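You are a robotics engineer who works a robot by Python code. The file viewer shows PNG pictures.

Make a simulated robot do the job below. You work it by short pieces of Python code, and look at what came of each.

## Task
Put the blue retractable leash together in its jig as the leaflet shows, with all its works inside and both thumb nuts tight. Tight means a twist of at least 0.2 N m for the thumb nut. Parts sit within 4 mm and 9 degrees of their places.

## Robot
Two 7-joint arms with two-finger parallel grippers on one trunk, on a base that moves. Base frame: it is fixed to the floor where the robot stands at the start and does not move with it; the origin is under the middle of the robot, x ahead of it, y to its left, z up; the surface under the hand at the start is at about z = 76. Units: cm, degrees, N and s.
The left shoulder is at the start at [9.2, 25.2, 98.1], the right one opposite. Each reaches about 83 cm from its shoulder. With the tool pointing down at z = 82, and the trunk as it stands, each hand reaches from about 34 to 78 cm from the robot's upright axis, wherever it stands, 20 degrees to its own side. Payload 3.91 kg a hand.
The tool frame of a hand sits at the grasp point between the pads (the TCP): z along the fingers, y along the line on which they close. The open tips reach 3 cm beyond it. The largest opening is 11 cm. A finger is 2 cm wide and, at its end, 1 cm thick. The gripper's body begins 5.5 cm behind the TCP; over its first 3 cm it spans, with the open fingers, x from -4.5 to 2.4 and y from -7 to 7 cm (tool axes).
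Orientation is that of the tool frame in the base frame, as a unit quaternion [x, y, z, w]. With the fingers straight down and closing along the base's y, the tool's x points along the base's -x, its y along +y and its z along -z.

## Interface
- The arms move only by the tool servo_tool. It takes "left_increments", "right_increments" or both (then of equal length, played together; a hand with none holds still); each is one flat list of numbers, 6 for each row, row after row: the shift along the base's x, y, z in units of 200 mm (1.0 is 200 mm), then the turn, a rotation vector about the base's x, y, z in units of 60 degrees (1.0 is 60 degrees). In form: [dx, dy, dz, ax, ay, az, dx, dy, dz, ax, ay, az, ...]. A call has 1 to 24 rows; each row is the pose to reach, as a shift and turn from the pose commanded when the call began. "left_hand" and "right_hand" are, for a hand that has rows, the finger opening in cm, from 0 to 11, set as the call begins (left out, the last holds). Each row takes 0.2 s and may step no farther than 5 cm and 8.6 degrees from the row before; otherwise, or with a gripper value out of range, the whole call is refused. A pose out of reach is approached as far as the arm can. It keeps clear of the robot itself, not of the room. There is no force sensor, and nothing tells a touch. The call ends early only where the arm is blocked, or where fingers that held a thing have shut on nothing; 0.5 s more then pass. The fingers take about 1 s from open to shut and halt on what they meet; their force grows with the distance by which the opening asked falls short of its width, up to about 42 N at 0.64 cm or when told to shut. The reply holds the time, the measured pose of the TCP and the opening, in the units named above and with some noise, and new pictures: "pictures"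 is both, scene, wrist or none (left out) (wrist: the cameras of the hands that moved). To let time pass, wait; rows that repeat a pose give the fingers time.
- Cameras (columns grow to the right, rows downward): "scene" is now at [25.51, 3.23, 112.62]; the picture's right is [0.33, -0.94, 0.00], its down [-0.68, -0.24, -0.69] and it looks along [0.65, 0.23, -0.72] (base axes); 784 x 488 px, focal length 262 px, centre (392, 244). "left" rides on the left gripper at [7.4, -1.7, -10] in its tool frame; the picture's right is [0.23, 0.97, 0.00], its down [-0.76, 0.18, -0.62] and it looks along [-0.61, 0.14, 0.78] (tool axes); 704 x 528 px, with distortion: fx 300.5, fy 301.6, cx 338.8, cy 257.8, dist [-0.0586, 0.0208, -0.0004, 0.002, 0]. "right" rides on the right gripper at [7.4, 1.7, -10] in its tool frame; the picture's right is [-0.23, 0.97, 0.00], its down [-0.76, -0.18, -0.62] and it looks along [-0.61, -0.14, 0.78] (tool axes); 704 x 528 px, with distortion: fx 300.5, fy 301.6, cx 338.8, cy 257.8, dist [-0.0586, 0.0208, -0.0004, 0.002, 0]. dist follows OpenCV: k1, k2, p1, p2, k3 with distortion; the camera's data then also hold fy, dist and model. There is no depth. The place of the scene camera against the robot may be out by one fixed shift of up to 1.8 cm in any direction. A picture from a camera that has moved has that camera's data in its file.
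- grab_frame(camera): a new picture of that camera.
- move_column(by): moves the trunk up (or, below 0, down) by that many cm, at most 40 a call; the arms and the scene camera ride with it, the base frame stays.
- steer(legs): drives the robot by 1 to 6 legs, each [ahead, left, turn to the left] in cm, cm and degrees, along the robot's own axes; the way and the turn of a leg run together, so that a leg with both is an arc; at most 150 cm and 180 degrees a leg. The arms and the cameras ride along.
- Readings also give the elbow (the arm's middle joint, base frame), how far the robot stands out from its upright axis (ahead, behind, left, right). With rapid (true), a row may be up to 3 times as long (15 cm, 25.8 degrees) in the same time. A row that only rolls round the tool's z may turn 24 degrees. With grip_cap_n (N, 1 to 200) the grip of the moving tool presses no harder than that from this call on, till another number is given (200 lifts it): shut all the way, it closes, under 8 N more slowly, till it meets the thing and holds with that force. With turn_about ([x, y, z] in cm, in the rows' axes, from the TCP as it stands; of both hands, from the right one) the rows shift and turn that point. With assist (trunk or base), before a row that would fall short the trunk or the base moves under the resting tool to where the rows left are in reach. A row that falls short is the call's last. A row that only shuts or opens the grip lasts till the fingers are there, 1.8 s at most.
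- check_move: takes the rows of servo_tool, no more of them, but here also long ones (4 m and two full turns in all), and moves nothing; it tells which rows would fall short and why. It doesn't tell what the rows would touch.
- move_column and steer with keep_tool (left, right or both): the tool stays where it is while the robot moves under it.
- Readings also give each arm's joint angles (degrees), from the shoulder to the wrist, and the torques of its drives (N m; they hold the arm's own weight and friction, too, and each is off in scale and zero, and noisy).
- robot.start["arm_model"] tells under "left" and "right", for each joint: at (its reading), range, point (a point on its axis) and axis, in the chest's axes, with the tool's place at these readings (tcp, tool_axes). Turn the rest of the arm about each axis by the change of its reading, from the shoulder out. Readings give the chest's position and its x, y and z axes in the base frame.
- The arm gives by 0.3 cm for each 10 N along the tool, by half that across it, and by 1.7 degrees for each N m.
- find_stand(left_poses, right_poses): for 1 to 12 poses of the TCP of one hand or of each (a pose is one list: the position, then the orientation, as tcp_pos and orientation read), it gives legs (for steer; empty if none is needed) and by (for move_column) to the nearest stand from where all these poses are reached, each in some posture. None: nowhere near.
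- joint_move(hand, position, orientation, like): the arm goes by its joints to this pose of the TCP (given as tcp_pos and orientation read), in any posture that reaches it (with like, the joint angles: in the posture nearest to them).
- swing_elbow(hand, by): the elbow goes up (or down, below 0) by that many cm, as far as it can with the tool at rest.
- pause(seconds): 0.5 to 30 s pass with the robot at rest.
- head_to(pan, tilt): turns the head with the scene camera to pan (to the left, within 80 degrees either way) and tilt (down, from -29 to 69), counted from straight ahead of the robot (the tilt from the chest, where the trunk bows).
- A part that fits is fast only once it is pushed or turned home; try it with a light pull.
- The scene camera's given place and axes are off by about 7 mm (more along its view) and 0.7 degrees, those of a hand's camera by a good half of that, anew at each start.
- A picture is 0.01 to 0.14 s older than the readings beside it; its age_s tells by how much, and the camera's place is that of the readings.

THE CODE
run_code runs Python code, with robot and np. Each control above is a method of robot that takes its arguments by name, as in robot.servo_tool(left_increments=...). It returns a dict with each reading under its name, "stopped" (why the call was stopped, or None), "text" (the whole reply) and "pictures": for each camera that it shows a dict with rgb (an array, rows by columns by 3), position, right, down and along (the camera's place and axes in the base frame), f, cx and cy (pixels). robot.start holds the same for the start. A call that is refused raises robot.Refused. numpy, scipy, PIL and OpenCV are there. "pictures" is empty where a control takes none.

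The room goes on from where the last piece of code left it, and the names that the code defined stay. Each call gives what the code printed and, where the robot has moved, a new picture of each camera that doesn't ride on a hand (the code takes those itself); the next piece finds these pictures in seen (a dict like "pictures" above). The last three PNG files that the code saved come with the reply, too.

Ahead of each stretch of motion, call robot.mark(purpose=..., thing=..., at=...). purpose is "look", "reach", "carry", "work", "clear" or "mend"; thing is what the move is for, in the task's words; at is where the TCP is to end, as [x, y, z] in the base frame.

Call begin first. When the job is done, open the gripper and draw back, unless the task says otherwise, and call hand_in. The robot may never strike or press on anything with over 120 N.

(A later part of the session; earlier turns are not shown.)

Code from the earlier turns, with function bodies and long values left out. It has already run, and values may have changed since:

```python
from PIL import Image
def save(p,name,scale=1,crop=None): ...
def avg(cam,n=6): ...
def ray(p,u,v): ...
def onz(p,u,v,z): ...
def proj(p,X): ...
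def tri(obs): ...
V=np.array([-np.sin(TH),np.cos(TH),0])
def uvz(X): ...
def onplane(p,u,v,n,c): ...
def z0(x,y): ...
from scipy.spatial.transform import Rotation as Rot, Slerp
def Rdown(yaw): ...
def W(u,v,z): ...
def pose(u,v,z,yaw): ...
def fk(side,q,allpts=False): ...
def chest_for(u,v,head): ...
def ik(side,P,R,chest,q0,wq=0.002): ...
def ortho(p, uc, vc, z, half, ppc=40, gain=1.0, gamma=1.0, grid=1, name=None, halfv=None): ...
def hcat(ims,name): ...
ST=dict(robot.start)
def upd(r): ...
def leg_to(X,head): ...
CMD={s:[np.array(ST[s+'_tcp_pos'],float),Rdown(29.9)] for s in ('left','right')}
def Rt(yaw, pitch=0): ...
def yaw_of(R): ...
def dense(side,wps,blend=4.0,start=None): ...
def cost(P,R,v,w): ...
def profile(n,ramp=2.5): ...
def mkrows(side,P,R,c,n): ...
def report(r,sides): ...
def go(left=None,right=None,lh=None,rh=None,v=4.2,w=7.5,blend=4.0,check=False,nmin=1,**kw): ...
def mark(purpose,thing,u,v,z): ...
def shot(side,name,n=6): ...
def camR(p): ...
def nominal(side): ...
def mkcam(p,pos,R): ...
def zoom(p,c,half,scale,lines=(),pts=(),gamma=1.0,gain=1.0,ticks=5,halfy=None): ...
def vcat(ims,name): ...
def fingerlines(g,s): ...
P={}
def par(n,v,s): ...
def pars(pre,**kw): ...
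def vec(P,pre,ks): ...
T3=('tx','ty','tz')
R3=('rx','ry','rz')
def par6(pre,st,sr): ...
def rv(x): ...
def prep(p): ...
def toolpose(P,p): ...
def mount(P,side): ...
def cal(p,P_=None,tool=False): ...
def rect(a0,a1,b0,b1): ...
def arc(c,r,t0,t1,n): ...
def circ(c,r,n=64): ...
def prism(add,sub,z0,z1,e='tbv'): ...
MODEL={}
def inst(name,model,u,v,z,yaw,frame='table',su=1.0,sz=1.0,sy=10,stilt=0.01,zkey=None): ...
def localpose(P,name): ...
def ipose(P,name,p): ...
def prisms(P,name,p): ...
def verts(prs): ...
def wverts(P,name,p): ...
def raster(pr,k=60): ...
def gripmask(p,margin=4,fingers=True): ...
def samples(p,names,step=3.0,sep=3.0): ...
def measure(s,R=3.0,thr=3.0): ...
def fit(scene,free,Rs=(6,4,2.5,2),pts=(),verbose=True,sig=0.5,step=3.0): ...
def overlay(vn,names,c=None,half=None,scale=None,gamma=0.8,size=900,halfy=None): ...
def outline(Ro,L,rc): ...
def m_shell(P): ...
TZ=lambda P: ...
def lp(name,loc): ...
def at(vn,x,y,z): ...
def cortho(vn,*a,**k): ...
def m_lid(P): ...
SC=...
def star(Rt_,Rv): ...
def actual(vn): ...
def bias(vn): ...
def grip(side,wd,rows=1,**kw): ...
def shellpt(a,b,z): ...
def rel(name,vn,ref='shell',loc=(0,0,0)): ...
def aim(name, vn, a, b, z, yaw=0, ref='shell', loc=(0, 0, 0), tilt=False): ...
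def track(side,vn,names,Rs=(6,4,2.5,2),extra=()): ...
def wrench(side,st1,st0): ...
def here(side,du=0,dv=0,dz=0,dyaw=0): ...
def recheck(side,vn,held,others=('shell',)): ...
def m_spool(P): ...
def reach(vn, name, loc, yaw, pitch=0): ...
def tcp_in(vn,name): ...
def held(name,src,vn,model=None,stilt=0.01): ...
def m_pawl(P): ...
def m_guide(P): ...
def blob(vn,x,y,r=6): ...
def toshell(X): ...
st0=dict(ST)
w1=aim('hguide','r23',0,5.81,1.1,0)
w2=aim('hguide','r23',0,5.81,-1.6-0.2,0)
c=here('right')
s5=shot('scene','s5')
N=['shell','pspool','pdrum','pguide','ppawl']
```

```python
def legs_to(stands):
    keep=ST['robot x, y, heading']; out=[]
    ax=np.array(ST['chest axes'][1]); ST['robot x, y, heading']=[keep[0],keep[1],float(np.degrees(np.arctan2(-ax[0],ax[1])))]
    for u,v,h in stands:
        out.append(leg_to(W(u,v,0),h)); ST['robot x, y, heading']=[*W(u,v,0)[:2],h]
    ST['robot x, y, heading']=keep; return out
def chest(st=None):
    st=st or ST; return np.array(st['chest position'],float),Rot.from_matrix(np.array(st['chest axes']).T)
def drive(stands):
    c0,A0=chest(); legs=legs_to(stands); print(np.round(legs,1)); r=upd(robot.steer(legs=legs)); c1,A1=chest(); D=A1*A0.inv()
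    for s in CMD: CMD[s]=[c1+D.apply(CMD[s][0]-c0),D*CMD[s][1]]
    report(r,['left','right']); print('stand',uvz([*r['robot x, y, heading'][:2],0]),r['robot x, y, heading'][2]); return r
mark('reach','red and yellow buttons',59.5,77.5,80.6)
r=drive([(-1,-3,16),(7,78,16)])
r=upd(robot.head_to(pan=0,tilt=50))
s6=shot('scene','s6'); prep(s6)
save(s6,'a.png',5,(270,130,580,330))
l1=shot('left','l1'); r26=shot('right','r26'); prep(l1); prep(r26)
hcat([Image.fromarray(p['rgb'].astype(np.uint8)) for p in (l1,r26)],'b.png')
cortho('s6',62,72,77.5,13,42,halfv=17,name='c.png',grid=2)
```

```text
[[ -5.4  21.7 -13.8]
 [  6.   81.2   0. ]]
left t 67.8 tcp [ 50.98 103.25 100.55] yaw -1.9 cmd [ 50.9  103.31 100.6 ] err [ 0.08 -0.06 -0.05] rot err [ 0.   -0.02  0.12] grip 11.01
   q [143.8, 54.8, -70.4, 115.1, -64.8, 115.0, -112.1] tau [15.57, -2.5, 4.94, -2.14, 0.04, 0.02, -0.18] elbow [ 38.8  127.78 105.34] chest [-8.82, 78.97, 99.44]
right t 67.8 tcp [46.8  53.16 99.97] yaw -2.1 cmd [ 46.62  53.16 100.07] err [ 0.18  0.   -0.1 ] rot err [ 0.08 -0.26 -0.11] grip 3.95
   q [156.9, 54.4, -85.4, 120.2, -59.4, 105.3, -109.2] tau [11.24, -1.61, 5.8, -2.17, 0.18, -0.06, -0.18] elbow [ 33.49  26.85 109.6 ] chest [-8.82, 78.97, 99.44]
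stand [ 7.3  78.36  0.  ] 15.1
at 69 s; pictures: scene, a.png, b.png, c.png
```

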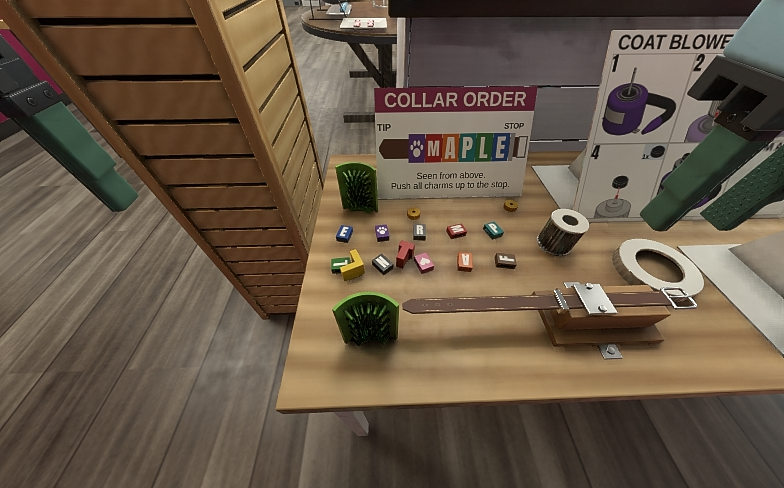

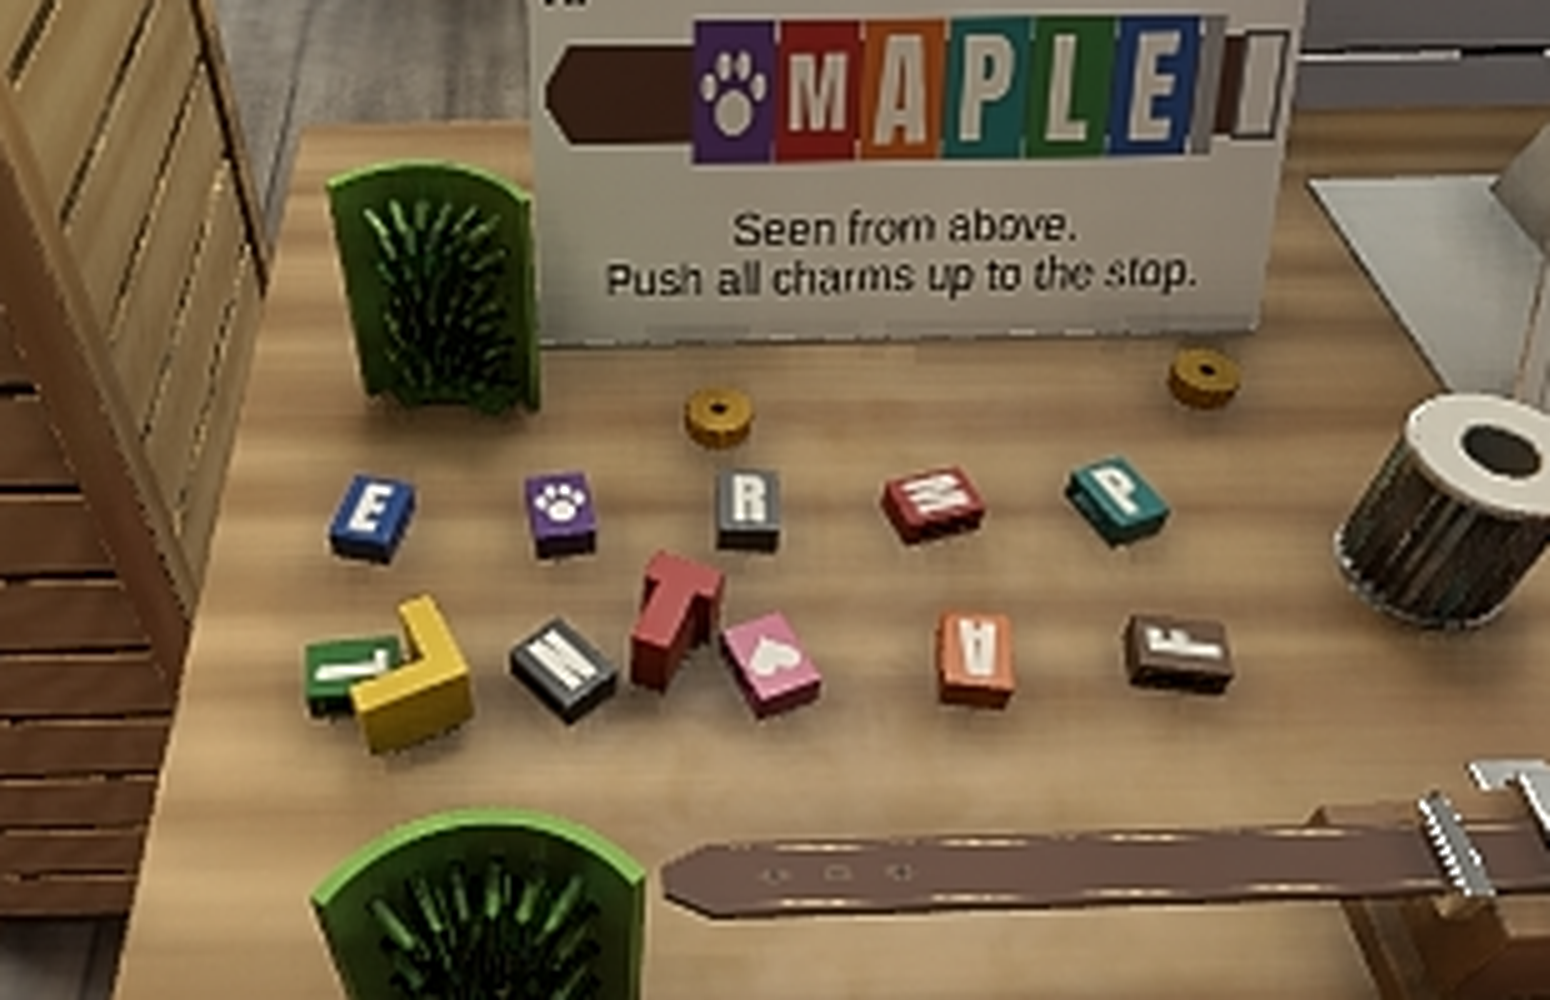

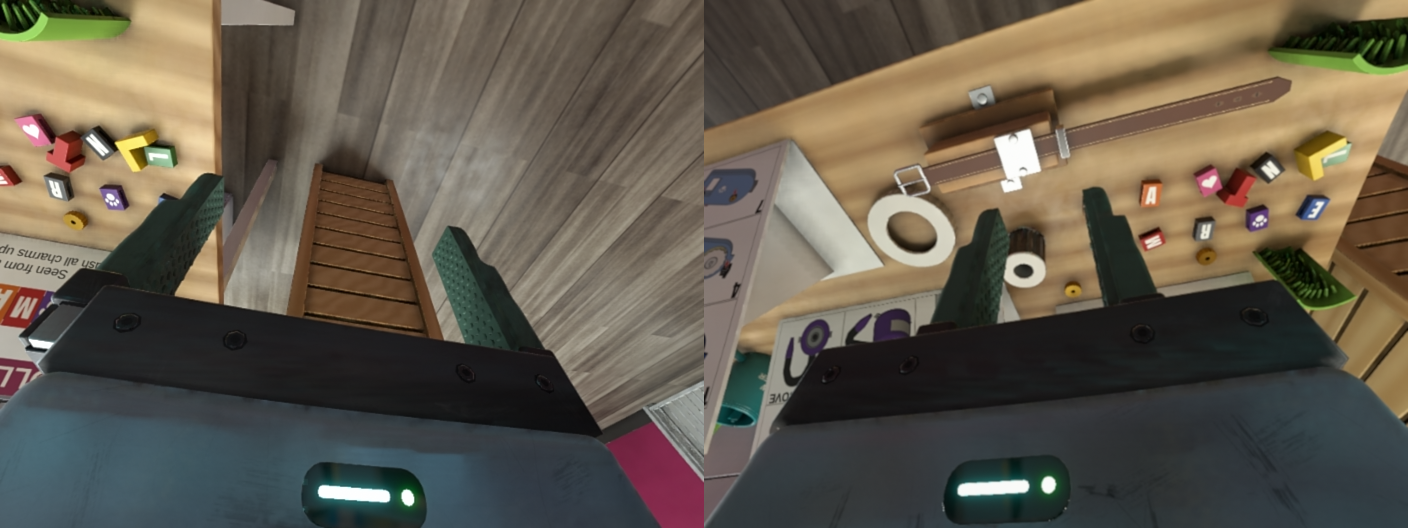

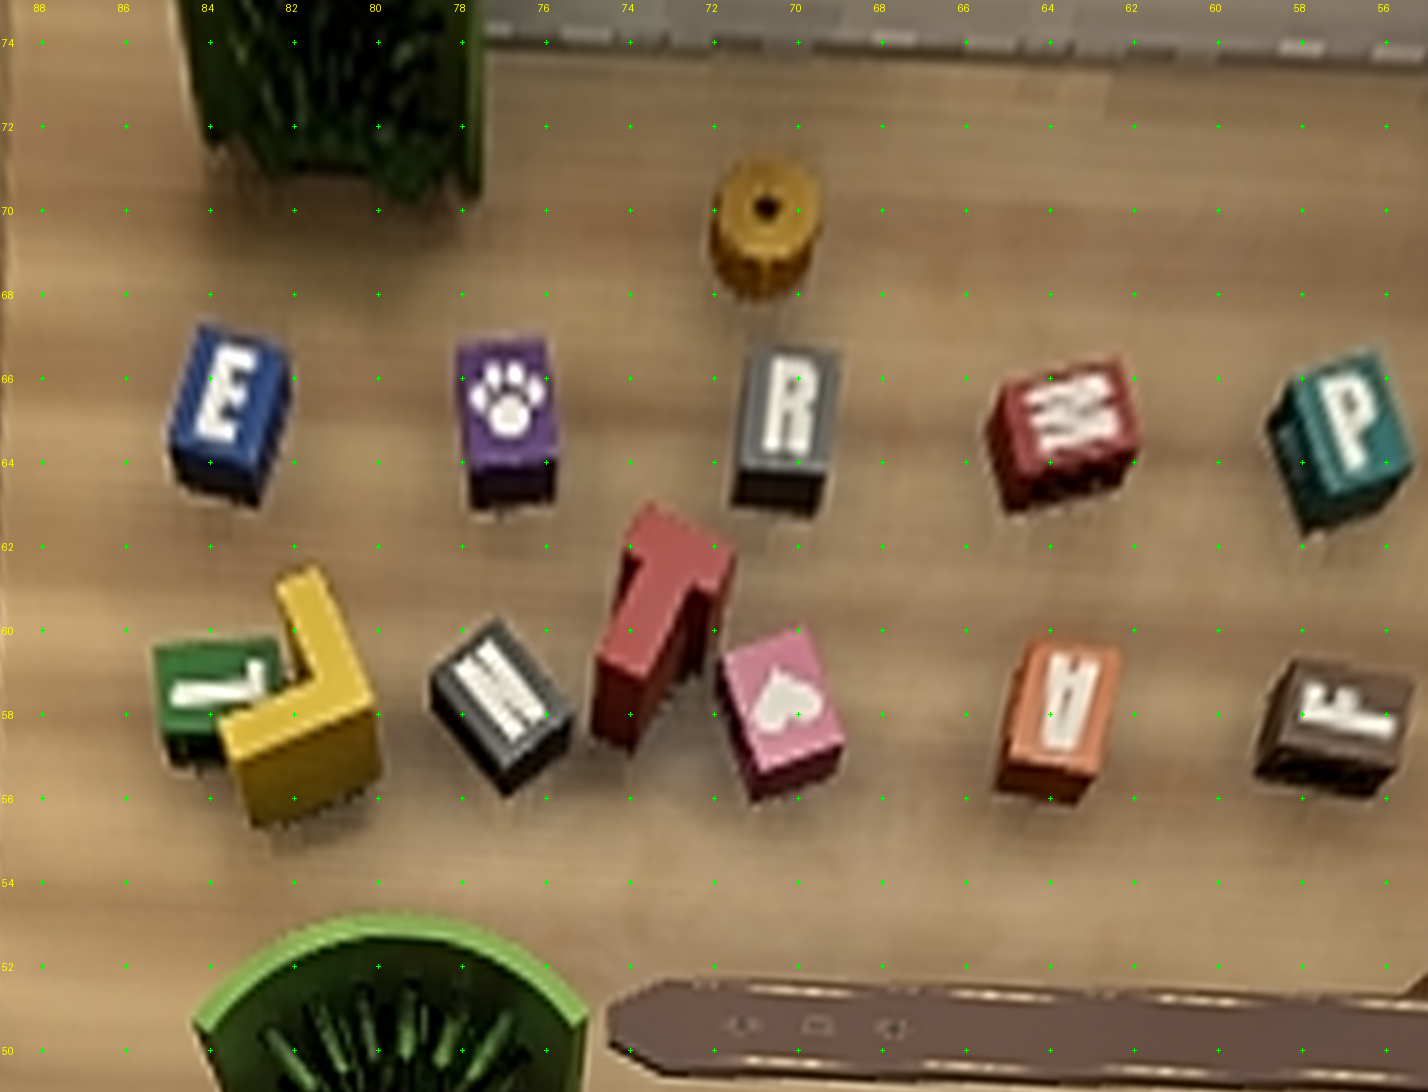

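```python
print('tower',at('l1',317,163,0),at('l1',392,181,0),at('s6',265,319,0))
c6,c26,cl1=cal(s6),cal(r26),cal(l1)
print('brush1 corners',[uvz(tri(o)[0]) for o in ([(c6,398.5,305),(c26,600,66),(cl1,-3,27)],)],at('s6',395,344,75.83),at('s6',345,344,75.83))
print('brush1 top arc',at('s6',368,292,86.3),'brush2',at('s6',377,211,75.83),at('s6',343,208,75.83),at('s6',358,162.5,86.3))
print('card bottom',at('s6',378,199,75.83),at('s6',521,196,75.83),'card top',uvz(onplane(c6,535,85,V,at('s6',521,196,75.83)[1])))
print('filter top',uvz(tri([(c6,570,220),(c26,320,269)])[0]),'strap tip',uvz(tri([(c6,402,305),(c26,587,85)])[0]))
print('nuts',uvz(tri([(c6,413.5,211.5),(c26,502.5,257.5),(cl1,72.5,222)])[0]),uvz(tri([(c6,511,204),(c26,369,291)])[0]))
pars('yl',ls=(3.6,.3),lf=(3.4,.3),ws=(1.02,.1),wf=(1.02,.1),h=(2.56,.1))
def m_yel(P):
    g=lambda k:P['yl.'+k]
    return [prism([np.array([[0,0],[0,-g('lf')],[g('wf'),-g('lf')],[g('wf'),-g('ws')],[g('ls'),-g('ws')],[g('ls'),0]])],[],0,g('h'))]
MODEL['yel']=m_yel
pars('rd',l=(3.8,.3),hl=(1.22,.1),hw=(1.2,.1),sw=(0.62,.1),h=(2.56,.1))
def m_red(P):
    g=lambda k:P['rd.'+k]
    return [prism([np.array([[0,-g('hw')],[g('hl'),-g('hw')],[g('hl'),-g('sw')],[g('l'),-g('sw')],[g('l'),g('sw')],[g('hl'),g('sw')],[g('hl'),g('hw')],[0,g('hw')]])],[],0,g('h'))]
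MODEL['red']=m_red
vcat([cortho(n,59,77.5,78.39,4,55,halfv=9) for n in ('s6','l1','r26')],'a.png')
```

```text
tower [ 86.68 101.87   0.  ] [ 88.14 131.87   0.  ] [ 86.95 130.57   0.  ]
brush1 corners [array([48.3 , 75.27, 81.52])] [45.9  75.81 75.83] [46.29 82.52 75.83]
brush1 top arc [47.99 78.74 86.3 ] brush2 [72.32 77.64 75.83] [73.59 84.46 75.83] [73.21 80.43 86.3 ]
card bottom [75.99 77.35 75.83] [75.27 47.14 75.83] card top [86.   47.14 93.41]
filter top [61.92 46.52 81.78] strap tip [48.94 74.77 80.96]
nuts [70.51 70.49 77.09] [71.88 50.91 76.87]
at 69 s; pictures: a.png
```

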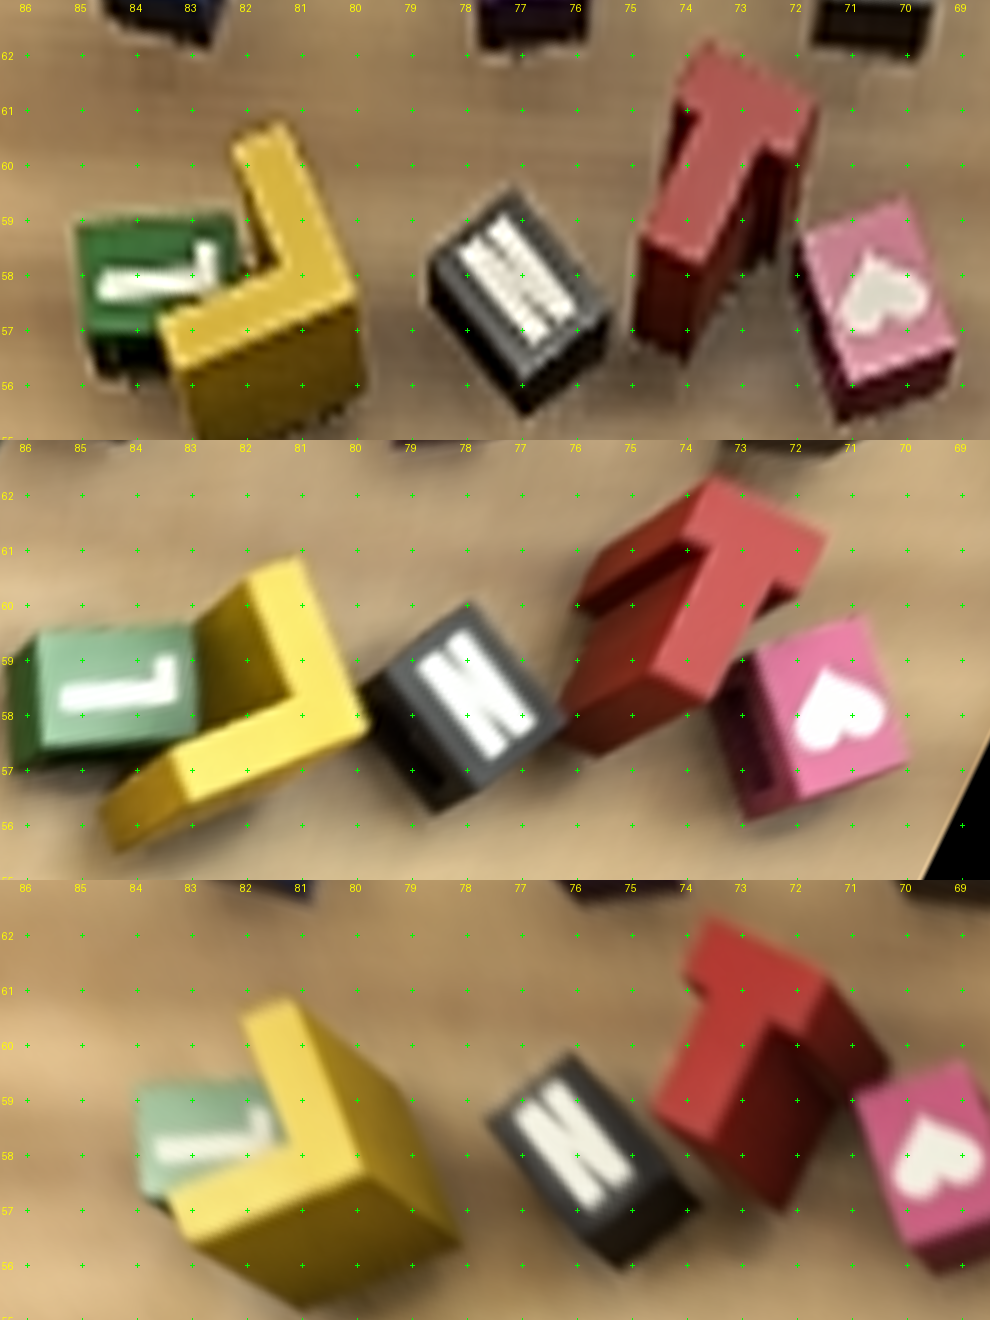

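```python
par('T2.z',75.83,0.08); TZ2=lambda P:P['T2.z']
inst('yel','yel',57.75,79.85,0,113,sz=0.01,zkey=TZ2); inst('red','red',61.85,72.5,0,152,sz=0.01,zkey=TZ2)
SL={'l1':['yel','red','fing'],'r26':['yel','red'],'s6':['yel','red']}
fit({'l1':['fing']},['left'],Rs=(6,4,3))
fit({'r26':['yel','red']},['yel','red'],Rs=(3,2))
FL2=['yel','red','yl','rd','left','T2']
fit(SL,FL2+list(SL),Rs=(4,3,2,2),verbose=2)
def partpt(name,loc):
    t,R=localpose(P,name); return t+R@np.array(loc,float)
g=partpt('yel',(2.55,-0.51,P['yl.h']-0.8+3)); y=P['yel.yaw']; print(g,y)
mark('reach','yellow button',*g)
path=[(g[0]+0.5,g[1]+2,93,y-15),(g[0],g[1],85,y)]
r=go(left=path,lh=2.4,w=8)
p=shot('left','l2'); prep(p); SL['l2']=['yel','red','fing']
fit({'l2':['yel','red']},['l2'],Rs=(8,6,4))
fit(SL,FL2+list(SL),Rs=(4,3,2,2),verbose=2); print(bias('l2'),tcp_in('l2','yel'))
overlay('l2',SL['l2'],c=(352,264),half=352,halfy=264,scale=2).save('a.png')
```

```text
n 86 median |res| 0.25
left : tx -0.05(0.03), ty 0.15(0.05), tz 0.02(0.03), rx 0.02(0.18), ry -0.48(0.18), rz 0.63(0.08)
n 102 median |res| 0.16
yel : u 57.69(0.02), v 79.87(0.01), yaw 112.56(0.41)
red : u 61.81(0.02), v 72.51(0.03), yaw 153.49(0.88)
n 294 median |res| 0.16
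left : tx -0.07(0.03), ty 0.04(0.04), tz 0.04(0.03), rx -0.09(0.14), ry -0.09(0.14), rz 0.45(0.07)
s6 : tx 0.04(0.05), ty -0.03(0.05), tz 0.01(0.06), rx -0.02(0.07), ry -0.03(0.07), rz -0.05(0.07)
l1 : tx -0.01(0.05), ty 0.02(0.06), tz 0.01(0.06), rx -0.02(0.07), ry -0.02(0.08), rz 0.07(0.08)
r26 : tx -0.03(0.05), ty 0.02(0.05), tz -0.01(0.05), rx 0.01(0.07), ry 0.04(0.08), rz -0.03(0.07)
yl : ls 3.49(0.02), lf 3.41(0.03), ws 1.06(0.02), wf 1.03(0.02), h 2.54(0.02)
rd : l 3.73(0.03), hl 1.27(0.04), hw 1.19(0.02), sw 0.61(0.01), h 2.52(0.03)
T2 : z 75.82(0.06)
yel : u 57.67(0.07), v 79.91(0.05), yaw 112.31(0.37)
red : u 61.78(0.08), v 72.55(0.06), yaw 153.07(0.50)
[57.18 82.47 80.56] 112.3050792324628
left t 72.9 tcp [57.04 82.44 84.98] yaw 112.4 cmd [57.18 82.47 85.  ] err [-0.13 -0.02 -0.02] rot err [ 0.25 -0.07  0.14] grip 2.41
   q [140.9, 22.7, -97.3, 102.2, -77.5, 85.9, 12.7] tau [21.15, 1.28, 6.03, -0.9, -0.09, -0.09, -0.22] elbow [ 49.24 111.85 105.73] chest [-8.9, 79.05, 99.42]
n 101 median |res| 0.55
n 459 median |res| 0.19
left : tx -0.19(0.02), ty -0.06(0.02), tz -0.17(0.03), rx 0.43(0.12), ry 0.27(0.08), rz 0.05(0.06)
s6 : tx 0.02(0.05), ty -0.01(0.05), tz -0.00(0.05), rx 0.00(0.07), ry -0.02(0.06), rz -0.02(0.07)
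l1 : tx -0.05(0.05), ty 0.01(0.05), tz -0.04(0.05), rx 0.02(0.07), ry 0.03(0.07), rz 0.05(0.07)
r26 : tx -0.07(0.05), ty 0.04(0.05), tz 0.04(0.05), rx 0.04(0.06), ry 0.05(0.07), rz 0.06(0.07)
yl : ls 3.48(0.02), lf 3.45(0.02), ws 1.05(0.01), wf 1.04(0.02), h 2.57(0.02)
rd : l 3.68(0.03), hl 1.25(0.04), hw 1.19(0.02), sw 0.63(0.00), h 2.51(0.02)
T2 : z 75.88(0.05)
yel : u 57.58(0.04), v 79.96(0.04), yaw 112.35(0.25)
red : u 61.75(0.05), v 72.65(0.04), yaw 153.34(0.41)
l2 : tx 0.10(0.05), ty -0.05(0.04), tz -0.03(0.05), rx -0.02(0.08), ry 0.00(0.08), rz -0.05(0.07)
(array([-0.09, -0.06, -0.01]), array([ 0.24, -0.  ,  0.1 ])) (array([ 2.44, -0.48,  9.11]), array([-0.09, -0.22,  0.05]))
at 73 s; pictures: scene, a.png
```

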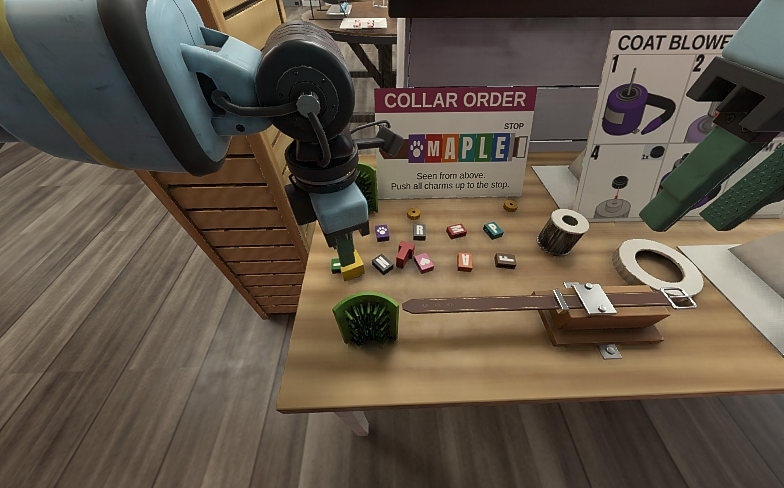

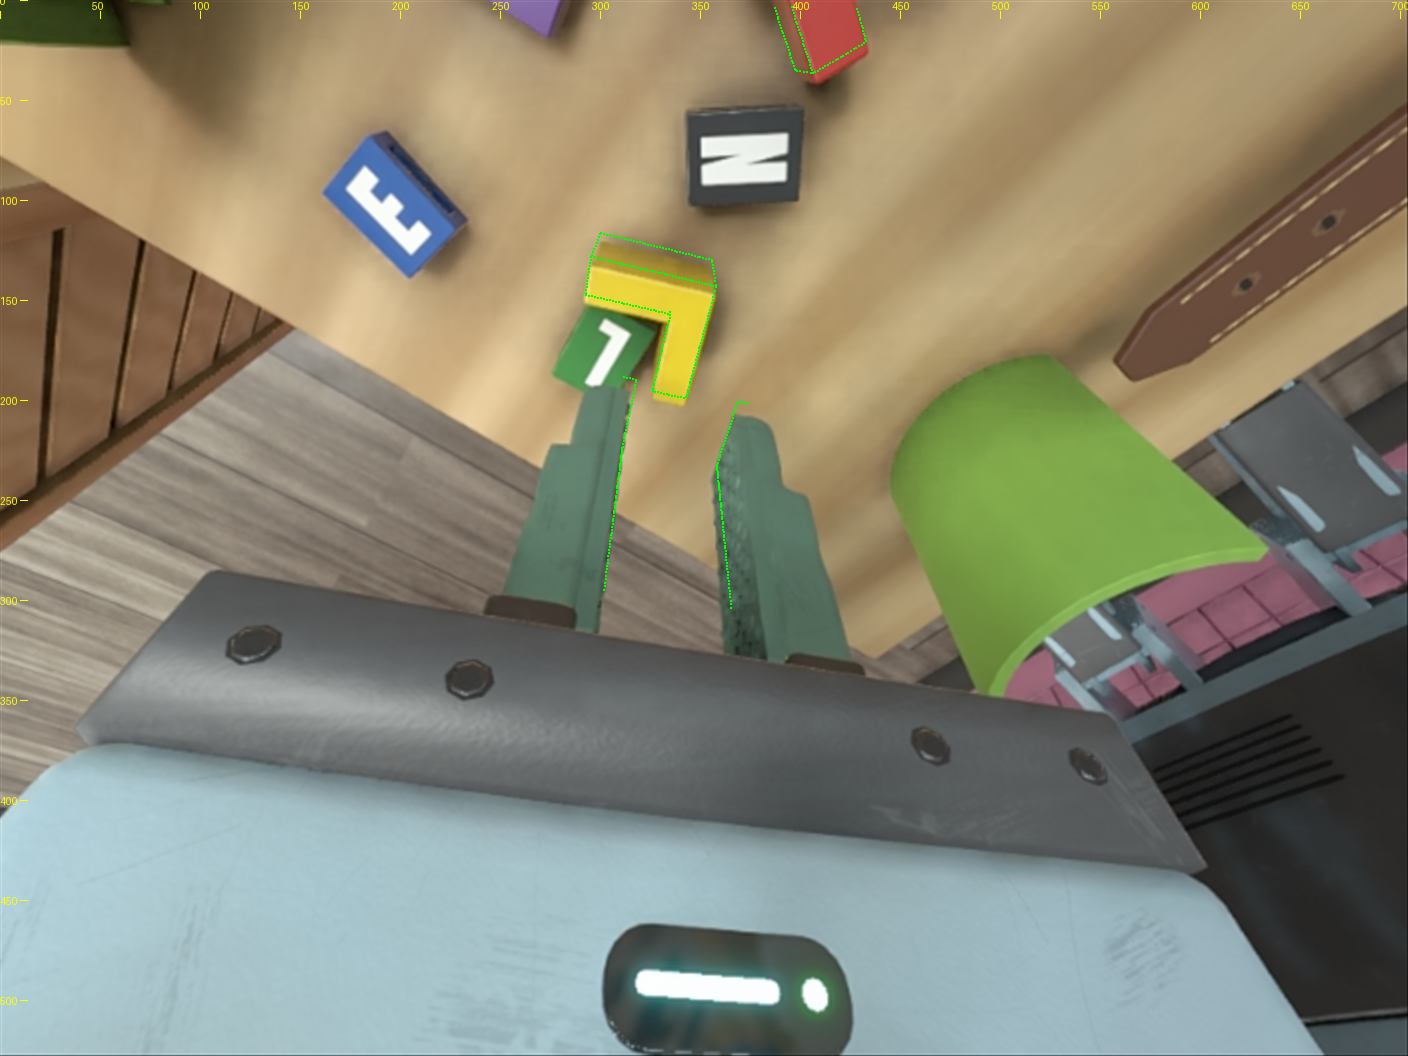

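```python
def fpt(sx,sy):
    def f(Q,p):
        t,R=toolpose(Q,p); return t+R@np.array([sx*Q['fg.w'],sy*(p['grip']/2+Q['fg.dg']),Q['fg.z']])
    return f
for k in T3+R3:
    for n in ('left','l1','l2','r26','s6'): P[n+'.'+k]=0
inst('yel','yel',57.69,79.87,0,112.5,sz=0.01,zkey=TZ2); inst('red','red',61.81,72.51,0,153,sz=0.01,zkey=TZ2); P['T2.z']=75.83
pts=[('l2',fpt(1,-1),(314.5,194.5)),('l2',fpt(1,1),(366.5,207)),('l1',fpt(1,-1),(223.5,176)),('l1',fpt(1,1),(448.5,226)),
     ('l2',lp('yel',lambda Q:[0,0,Q['yl.h']]),(356.5,147)),('l2',lp('yel',lambda Q:[Q['yl.ls'],0,Q['yl.h']]),(342,202))]
fit({'r26':['yel','red']},['left','l2'],Rs=(2,2),pts=pts,verbose=2)
fit({'l0':['fing'],'l1':['fing'],'l2':['fing','yel','red']},['left','l2'],Rs=(3,2),verbose=2)
fit(SL,FL2+list(SL),Rs=(3,2,2),verbose=2); print(bias('l2'),tcp_in('l2','yel'))
overlay('l2',SL['l2'],c=(350,160),half=120,halfy=150,scale=4).save('a.png')
overlay('l1',SL['l1'],c=(280,220),half=260,halfy=130,scale=3).save('b.png')
```

```text
n 107 median |res| 0.19
left : tx 0.10(0.06), ty 0.25(0.06), tz 0.09(0.04), rx 0.33(0.27), ry -0.49(0.22), rz -0.76(0.11)
l2 : tx 0.16(0.02), ty -0.07(0.02), tz -0.01(0.05), rx -0.01(0.08), ry -0.03(0.08), rz -0.01(0.08)
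n 388 median |res| 0.17
left : tx 0.12(0.02), ty -0.02(0.02), tz -0.02(0.02), rx 0.28(0.10), ry 0.48(0.06), rz -0.61(0.04)
l2 : tx 0.20(0.01), ty 0.00(0.01), tz -0.08(0.02), rx -0.05(0.07), ry -0.03(0.08), rz -0.11(0.06)
n 499 median |res| 0.15
left : tx 0.12(0.02), ty -0.01(0.02), tz -0.02(0.02), rx 0.30(0.10), ry 0.44(0.07), rz -0.66(0.05)
s6 : tx 0.03(0.05), ty -0.02(0.05), tz 0.00(0.05), rx -0.02(0.07), ry -0.03(0.06), rz -0.03(0.07)
l1 : tx -0.06(0.05), ty -0.03(0.05), tz -0.00(0.05), rx -0.02(0.07), ry 0.04(0.07), rz -0.10(0.07)
r26 : tx -0.05(0.05), ty 0.04(0.05), tz 0.03(0.05), rx 0.02(0.06), ry 0.01(0.07), rz 0.08(0.07)
yl : ls 3.48(0.02), lf 3.43(0.02), ws 1.05(0.02), wf 1.05(0.01), h 2.55(0.02)
rd : l 3.67(0.02), hl 1.20(0.04), hw 1.20(0.02), sw 0.62(0.00), h 2.52(0.02)
T2 : z 75.88(0.05)
l2 : tx 0.09(0.05), ty 0.02(0.04), tz -0.06(0.04), rx -0.02(0.07), ry -0.01(0.08), rz 0.03(0.07)
yel : u 57.61(0.04), v 79.93(0.04), yaw 112.84(0.21)
red : u 61.77(0.05), v 72.63(0.04), yaw 154.04(0.37)
(array([-0.08,  0.  , -0.05]), array([ 0.23, -0.01,  0.17])) (array([ 2.54, -0.52,  9.07]), array([-0.1 , -0.21, -0.36]))
at 73 s; pictures: a.png, b.png
```

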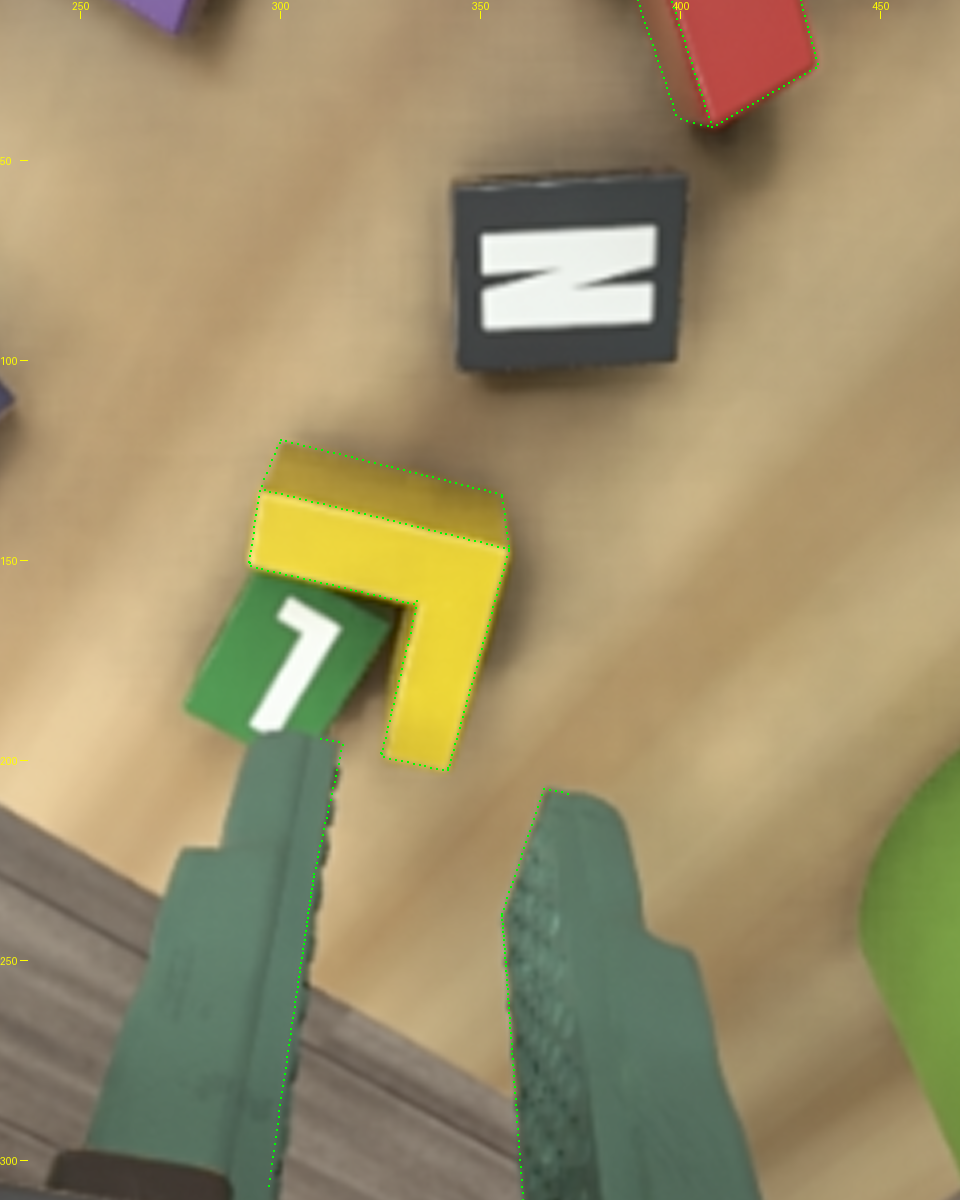

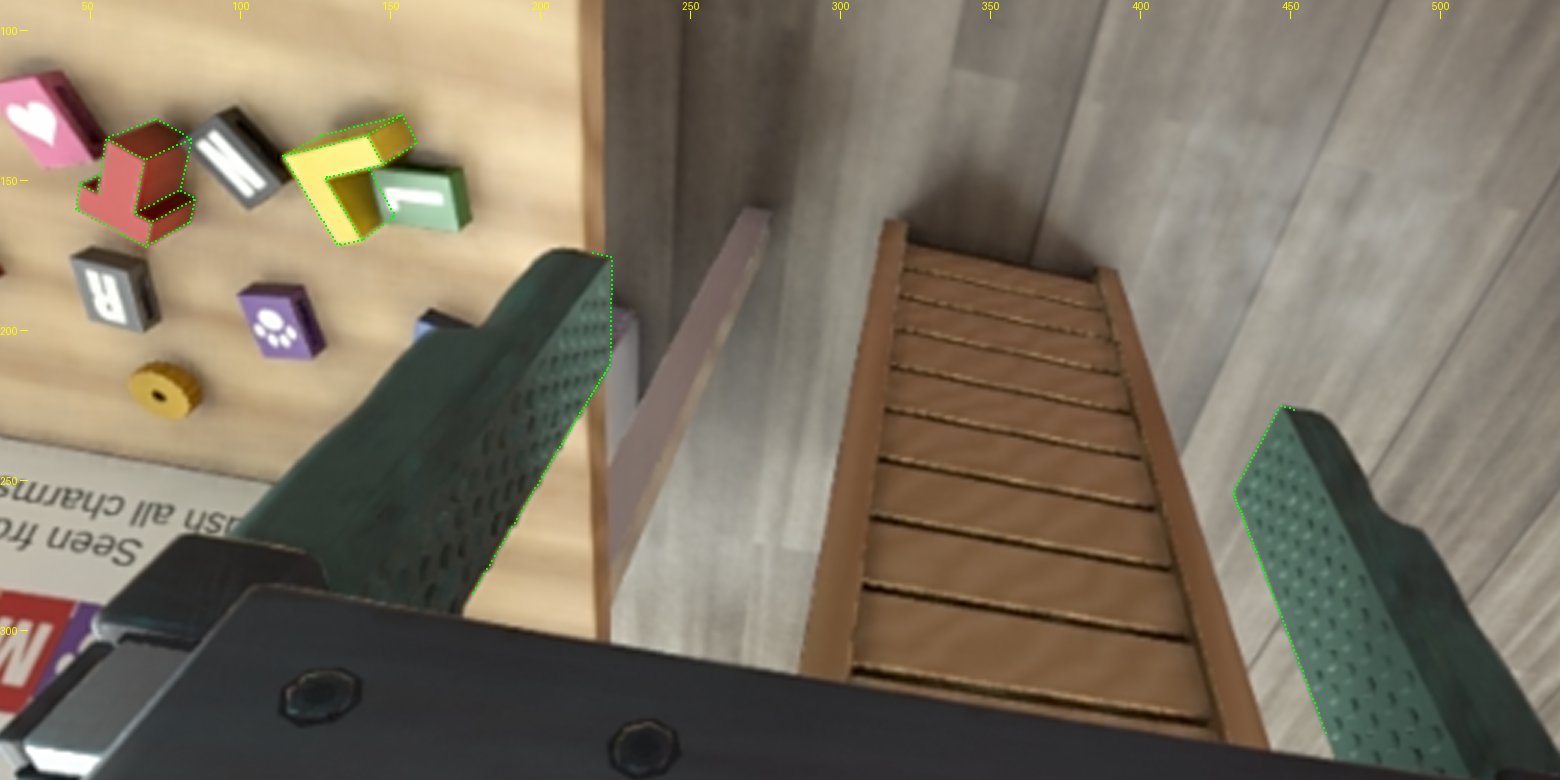

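```python
w=reach('l2','yel',(2.42,-0.525,P['yl.h']-0.76+3),0)
r=go(left=[w],v=1.2)
p=shot('left','l3'); prep(p); SL['l3']=['yel','red','fing']
fit({'l3':['yel']},['l3'],Rs=(5,4,3))
fit(SL,FL2+list(SL),Rs=(3,2,2),verbose=1); t,a=tcp_in('l3','yel'); print(bias('l3'),t,a)
assert abs(t[0]-2.42)<0.25 and abs(t[1]+0.525)<0.25 and abs(t[2]-4.79)<0.15
r=grip('left',0)
p=shot('left','l4'); prep(p); held('hyel','yel','l3',stilt=0.5)
fit({'l4':['hyel']},['hyel'],Rs=(4,3,2))
hcat([overlay('l3',['yel','fing'],c=(335,190),half=80,size=700),overlay('l4',['hyel'],c=(335,190),half=80,size=700)],'a.png')
```

```text
left t 74.4 tcp [57.18 82.24 80.79] yaw 112.8 cmd [57.23 82.36 80.72] err [-0.05 -0.11  0.07] rot err [0.06 0.14 0.14] grip 2.41
   q [136.8, 22.7, -99.6, 102.9, -82.0, 82.2, 13.8] tau [21.43, 0.09, 6.14, -0.96, -0.12, -0.08, -0.04] elbow [ 49.91 112.18 103.58] chest [-8.9, 79.06, 99.42]
n 112 median |res| 0.17
n 768 median |res| 0.17
left : tx 0.11(0.02), ty -0.03(0.02), tz -0.03(0.02), rx 0.34(0.09), ry 0.50(0.06), rz -0.70(0.05)
yl : ls 3.48(0.01), lf 3.43(0.01), ws 1.03(0.01), wf 1.06(0.01), h 2.54(0.01)
rd : l 3.66(0.02), hl 1.19(0.04), hw 1.20(0.02), sw 0.62(0.00), h 2.54(0.02)
T2 : z 75.92(0.05)
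yel : u 57.61(0.03), v 79.91(0.03), yaw 112.81(0.15)
red : u 61.76(0.04), v 72.63(0.04), yaw 153.99(0.26)
(array([-0.06,  0.  , -0.05]), array([-0.05,  0.19,  0.17])) [ 2.42 -0.55  4.75] [0.29 0.19 0.01]
left t 75.0 tcp [57.18 82.23 80.8 ] yaw 112.8 cmd [57.23 82.36 80.72] err [-0.06 -0.12  0.08] rot err [0.06 0.14 0.14] grip 0.94
   q [136.8, 22.7, -99.5, 102.9, -82.0, 82.2, 13.8] tau [21.26, 0.71, 6.15, -0.82, -0.03, -0.06, -0.15] elbow [ 49.91 112.18 103.58] chest [-8.91, 79.05, 99.42]
n 75 median |res| 0.08
hyel : u -2.40(0.01), v 0.48(0.01), z -4.76(0.04), yaw 0.45(0.25), ra -0.08(0.34), rb -0.38(0.16)
at 75 s; pictures: scene, a.png
```

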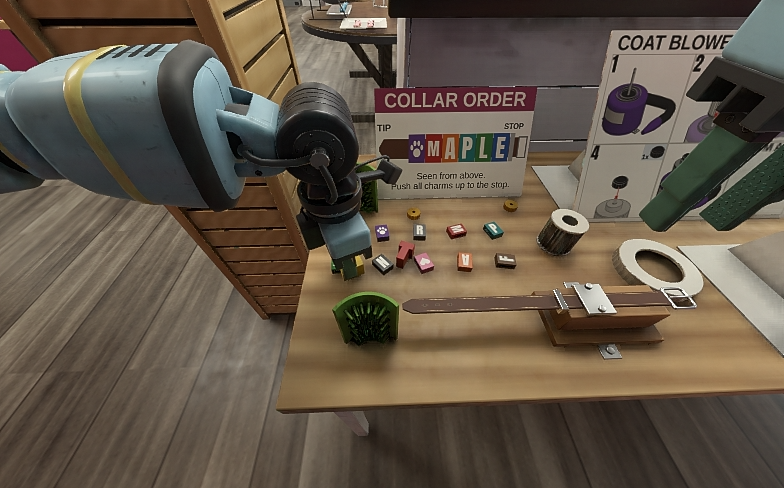

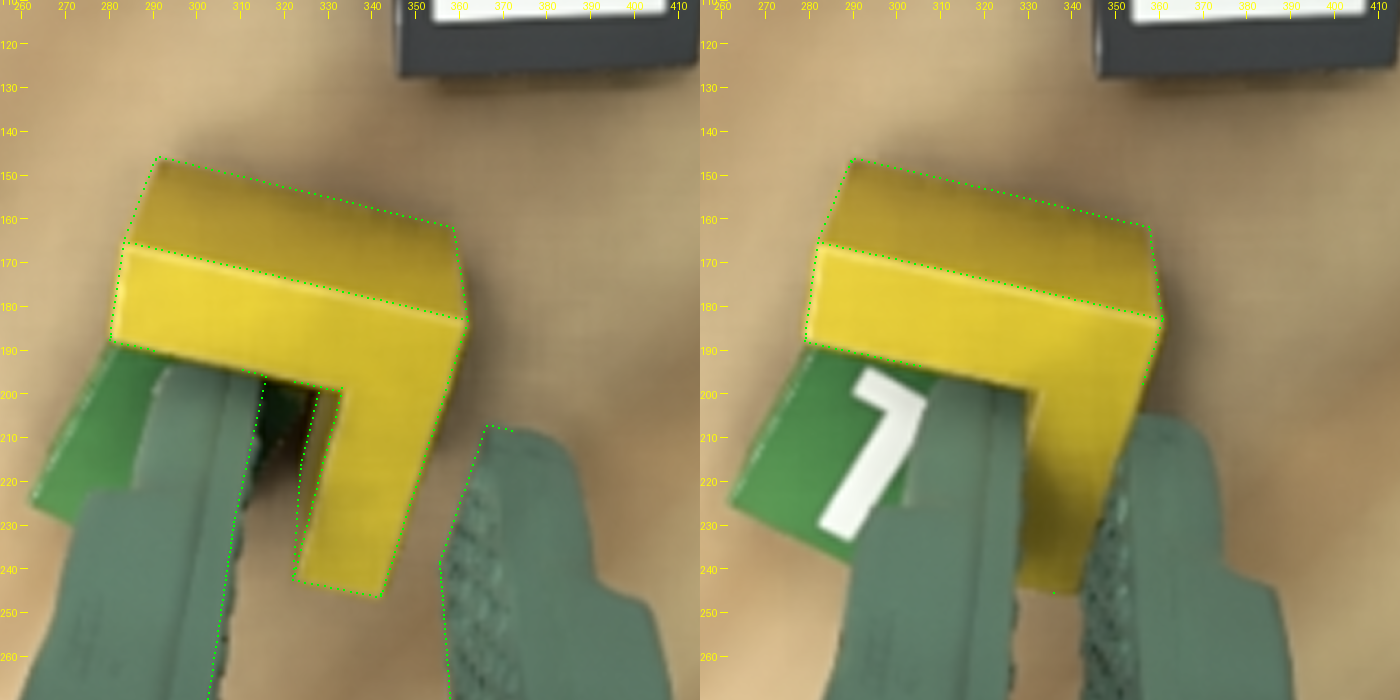

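```python
g=partpt('red',(0.8,0,P['rd.h']-0.76+3)); y=P['red.yaw']-180; print(g,y)
c=here('left')
mark('reach','red button, while the left hand takes the yellow button aside',*g)
r=go(left=[(c[0],c[1],86,c[3]),(56,86,96,80),(48,101,100,-15)],right=[(g[0],g[1]-1.5,93,y+5),(g[0],g[1],85.5,y)],rh=3.7,w=8,blend=2.5)
p=shot('right','r27'); prep(p); SL['r27']=['red','fing']
fit({'r27':['red']},['r27'],Rs=(7,5,3))
fit(SL,FL2+list(SL),Rs=(3,2,2),verbose=1); print(bias('r27'),tcp_in('r27','red'))
overlay('r27',SL['r27'],c=(352,264),half=352,halfy=264,scale=2).save('a.png')
```

```text
[61.04 72.98 80.7 ] -26.008126072599993
left t 79.5 tcp [ 47.88 100.91  99.96] yaw -14.8 cmd [ 48. 101. 100.] err [-0.12 -0.09 -0.04] rot err [-0.03 -0.11  0.24] grip 0.94
   q [145.5, 53.9, -71.1, 121.2, -61.2, 111.9, -117.8] tau [14.43, -2.09, 4.87, -2.71, 0.03, -0.08, -0.09] elbow [ 38.92 127.76 106.14] chest [-8.8, 78.93, 99.48]
right t 79.5 tcp [61.23 73.03 85.29] yaw -25.8 cmd [61.04 72.98 85.5 ] err [ 0.19  0.06 -0.21] rot err [-0.19 -0.17  0.23] grip 3.69
   q [141.1, 16.0, -98.6, 88.9, -76.2, 86.0, -84.8] tau [18.38, 2.58, 7.62, -0.54, 0.15, -0.05, -0.25] elbow [ 47.63  45.45 105.88] chest [-8.8, 78.93, 99.48]
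n 56 median |res| 0.32
n 897 median |res| 0.18
left : tx 0.11(0.02), ty -0.03(0.02), tz -0.03(0.02), rx 0.35(0.09), ry 0.48(0.06), rz -0.69(0.05)
yl : ls 3.48(0.01), lf 3.43(0.01), ws 1.03(0.01), wf 1.06(0.01), h 2.54(0.01)
rd : l 3.67(0.02), hl 1.22(0.02), hw 1.20(0.01), sw 0.62(0.00), h 2.54(0.02)
T2 : z 75.93(0.04)
yel : u 57.60(0.03), v 79.92(0.03), yaw 112.80(0.15)
red : u 61.75(0.04), v 72.62(0.03), yaw 153.96(0.21)
(array([ 0.12,  0.02, -0.15]), array([-0.21, -0.16,  0.13])) (array([ 0.7 , -0.08,  9.41]), array([  -0.37,    0.19, -179.84]))
at 79 s; pictures: scene, a.png
```

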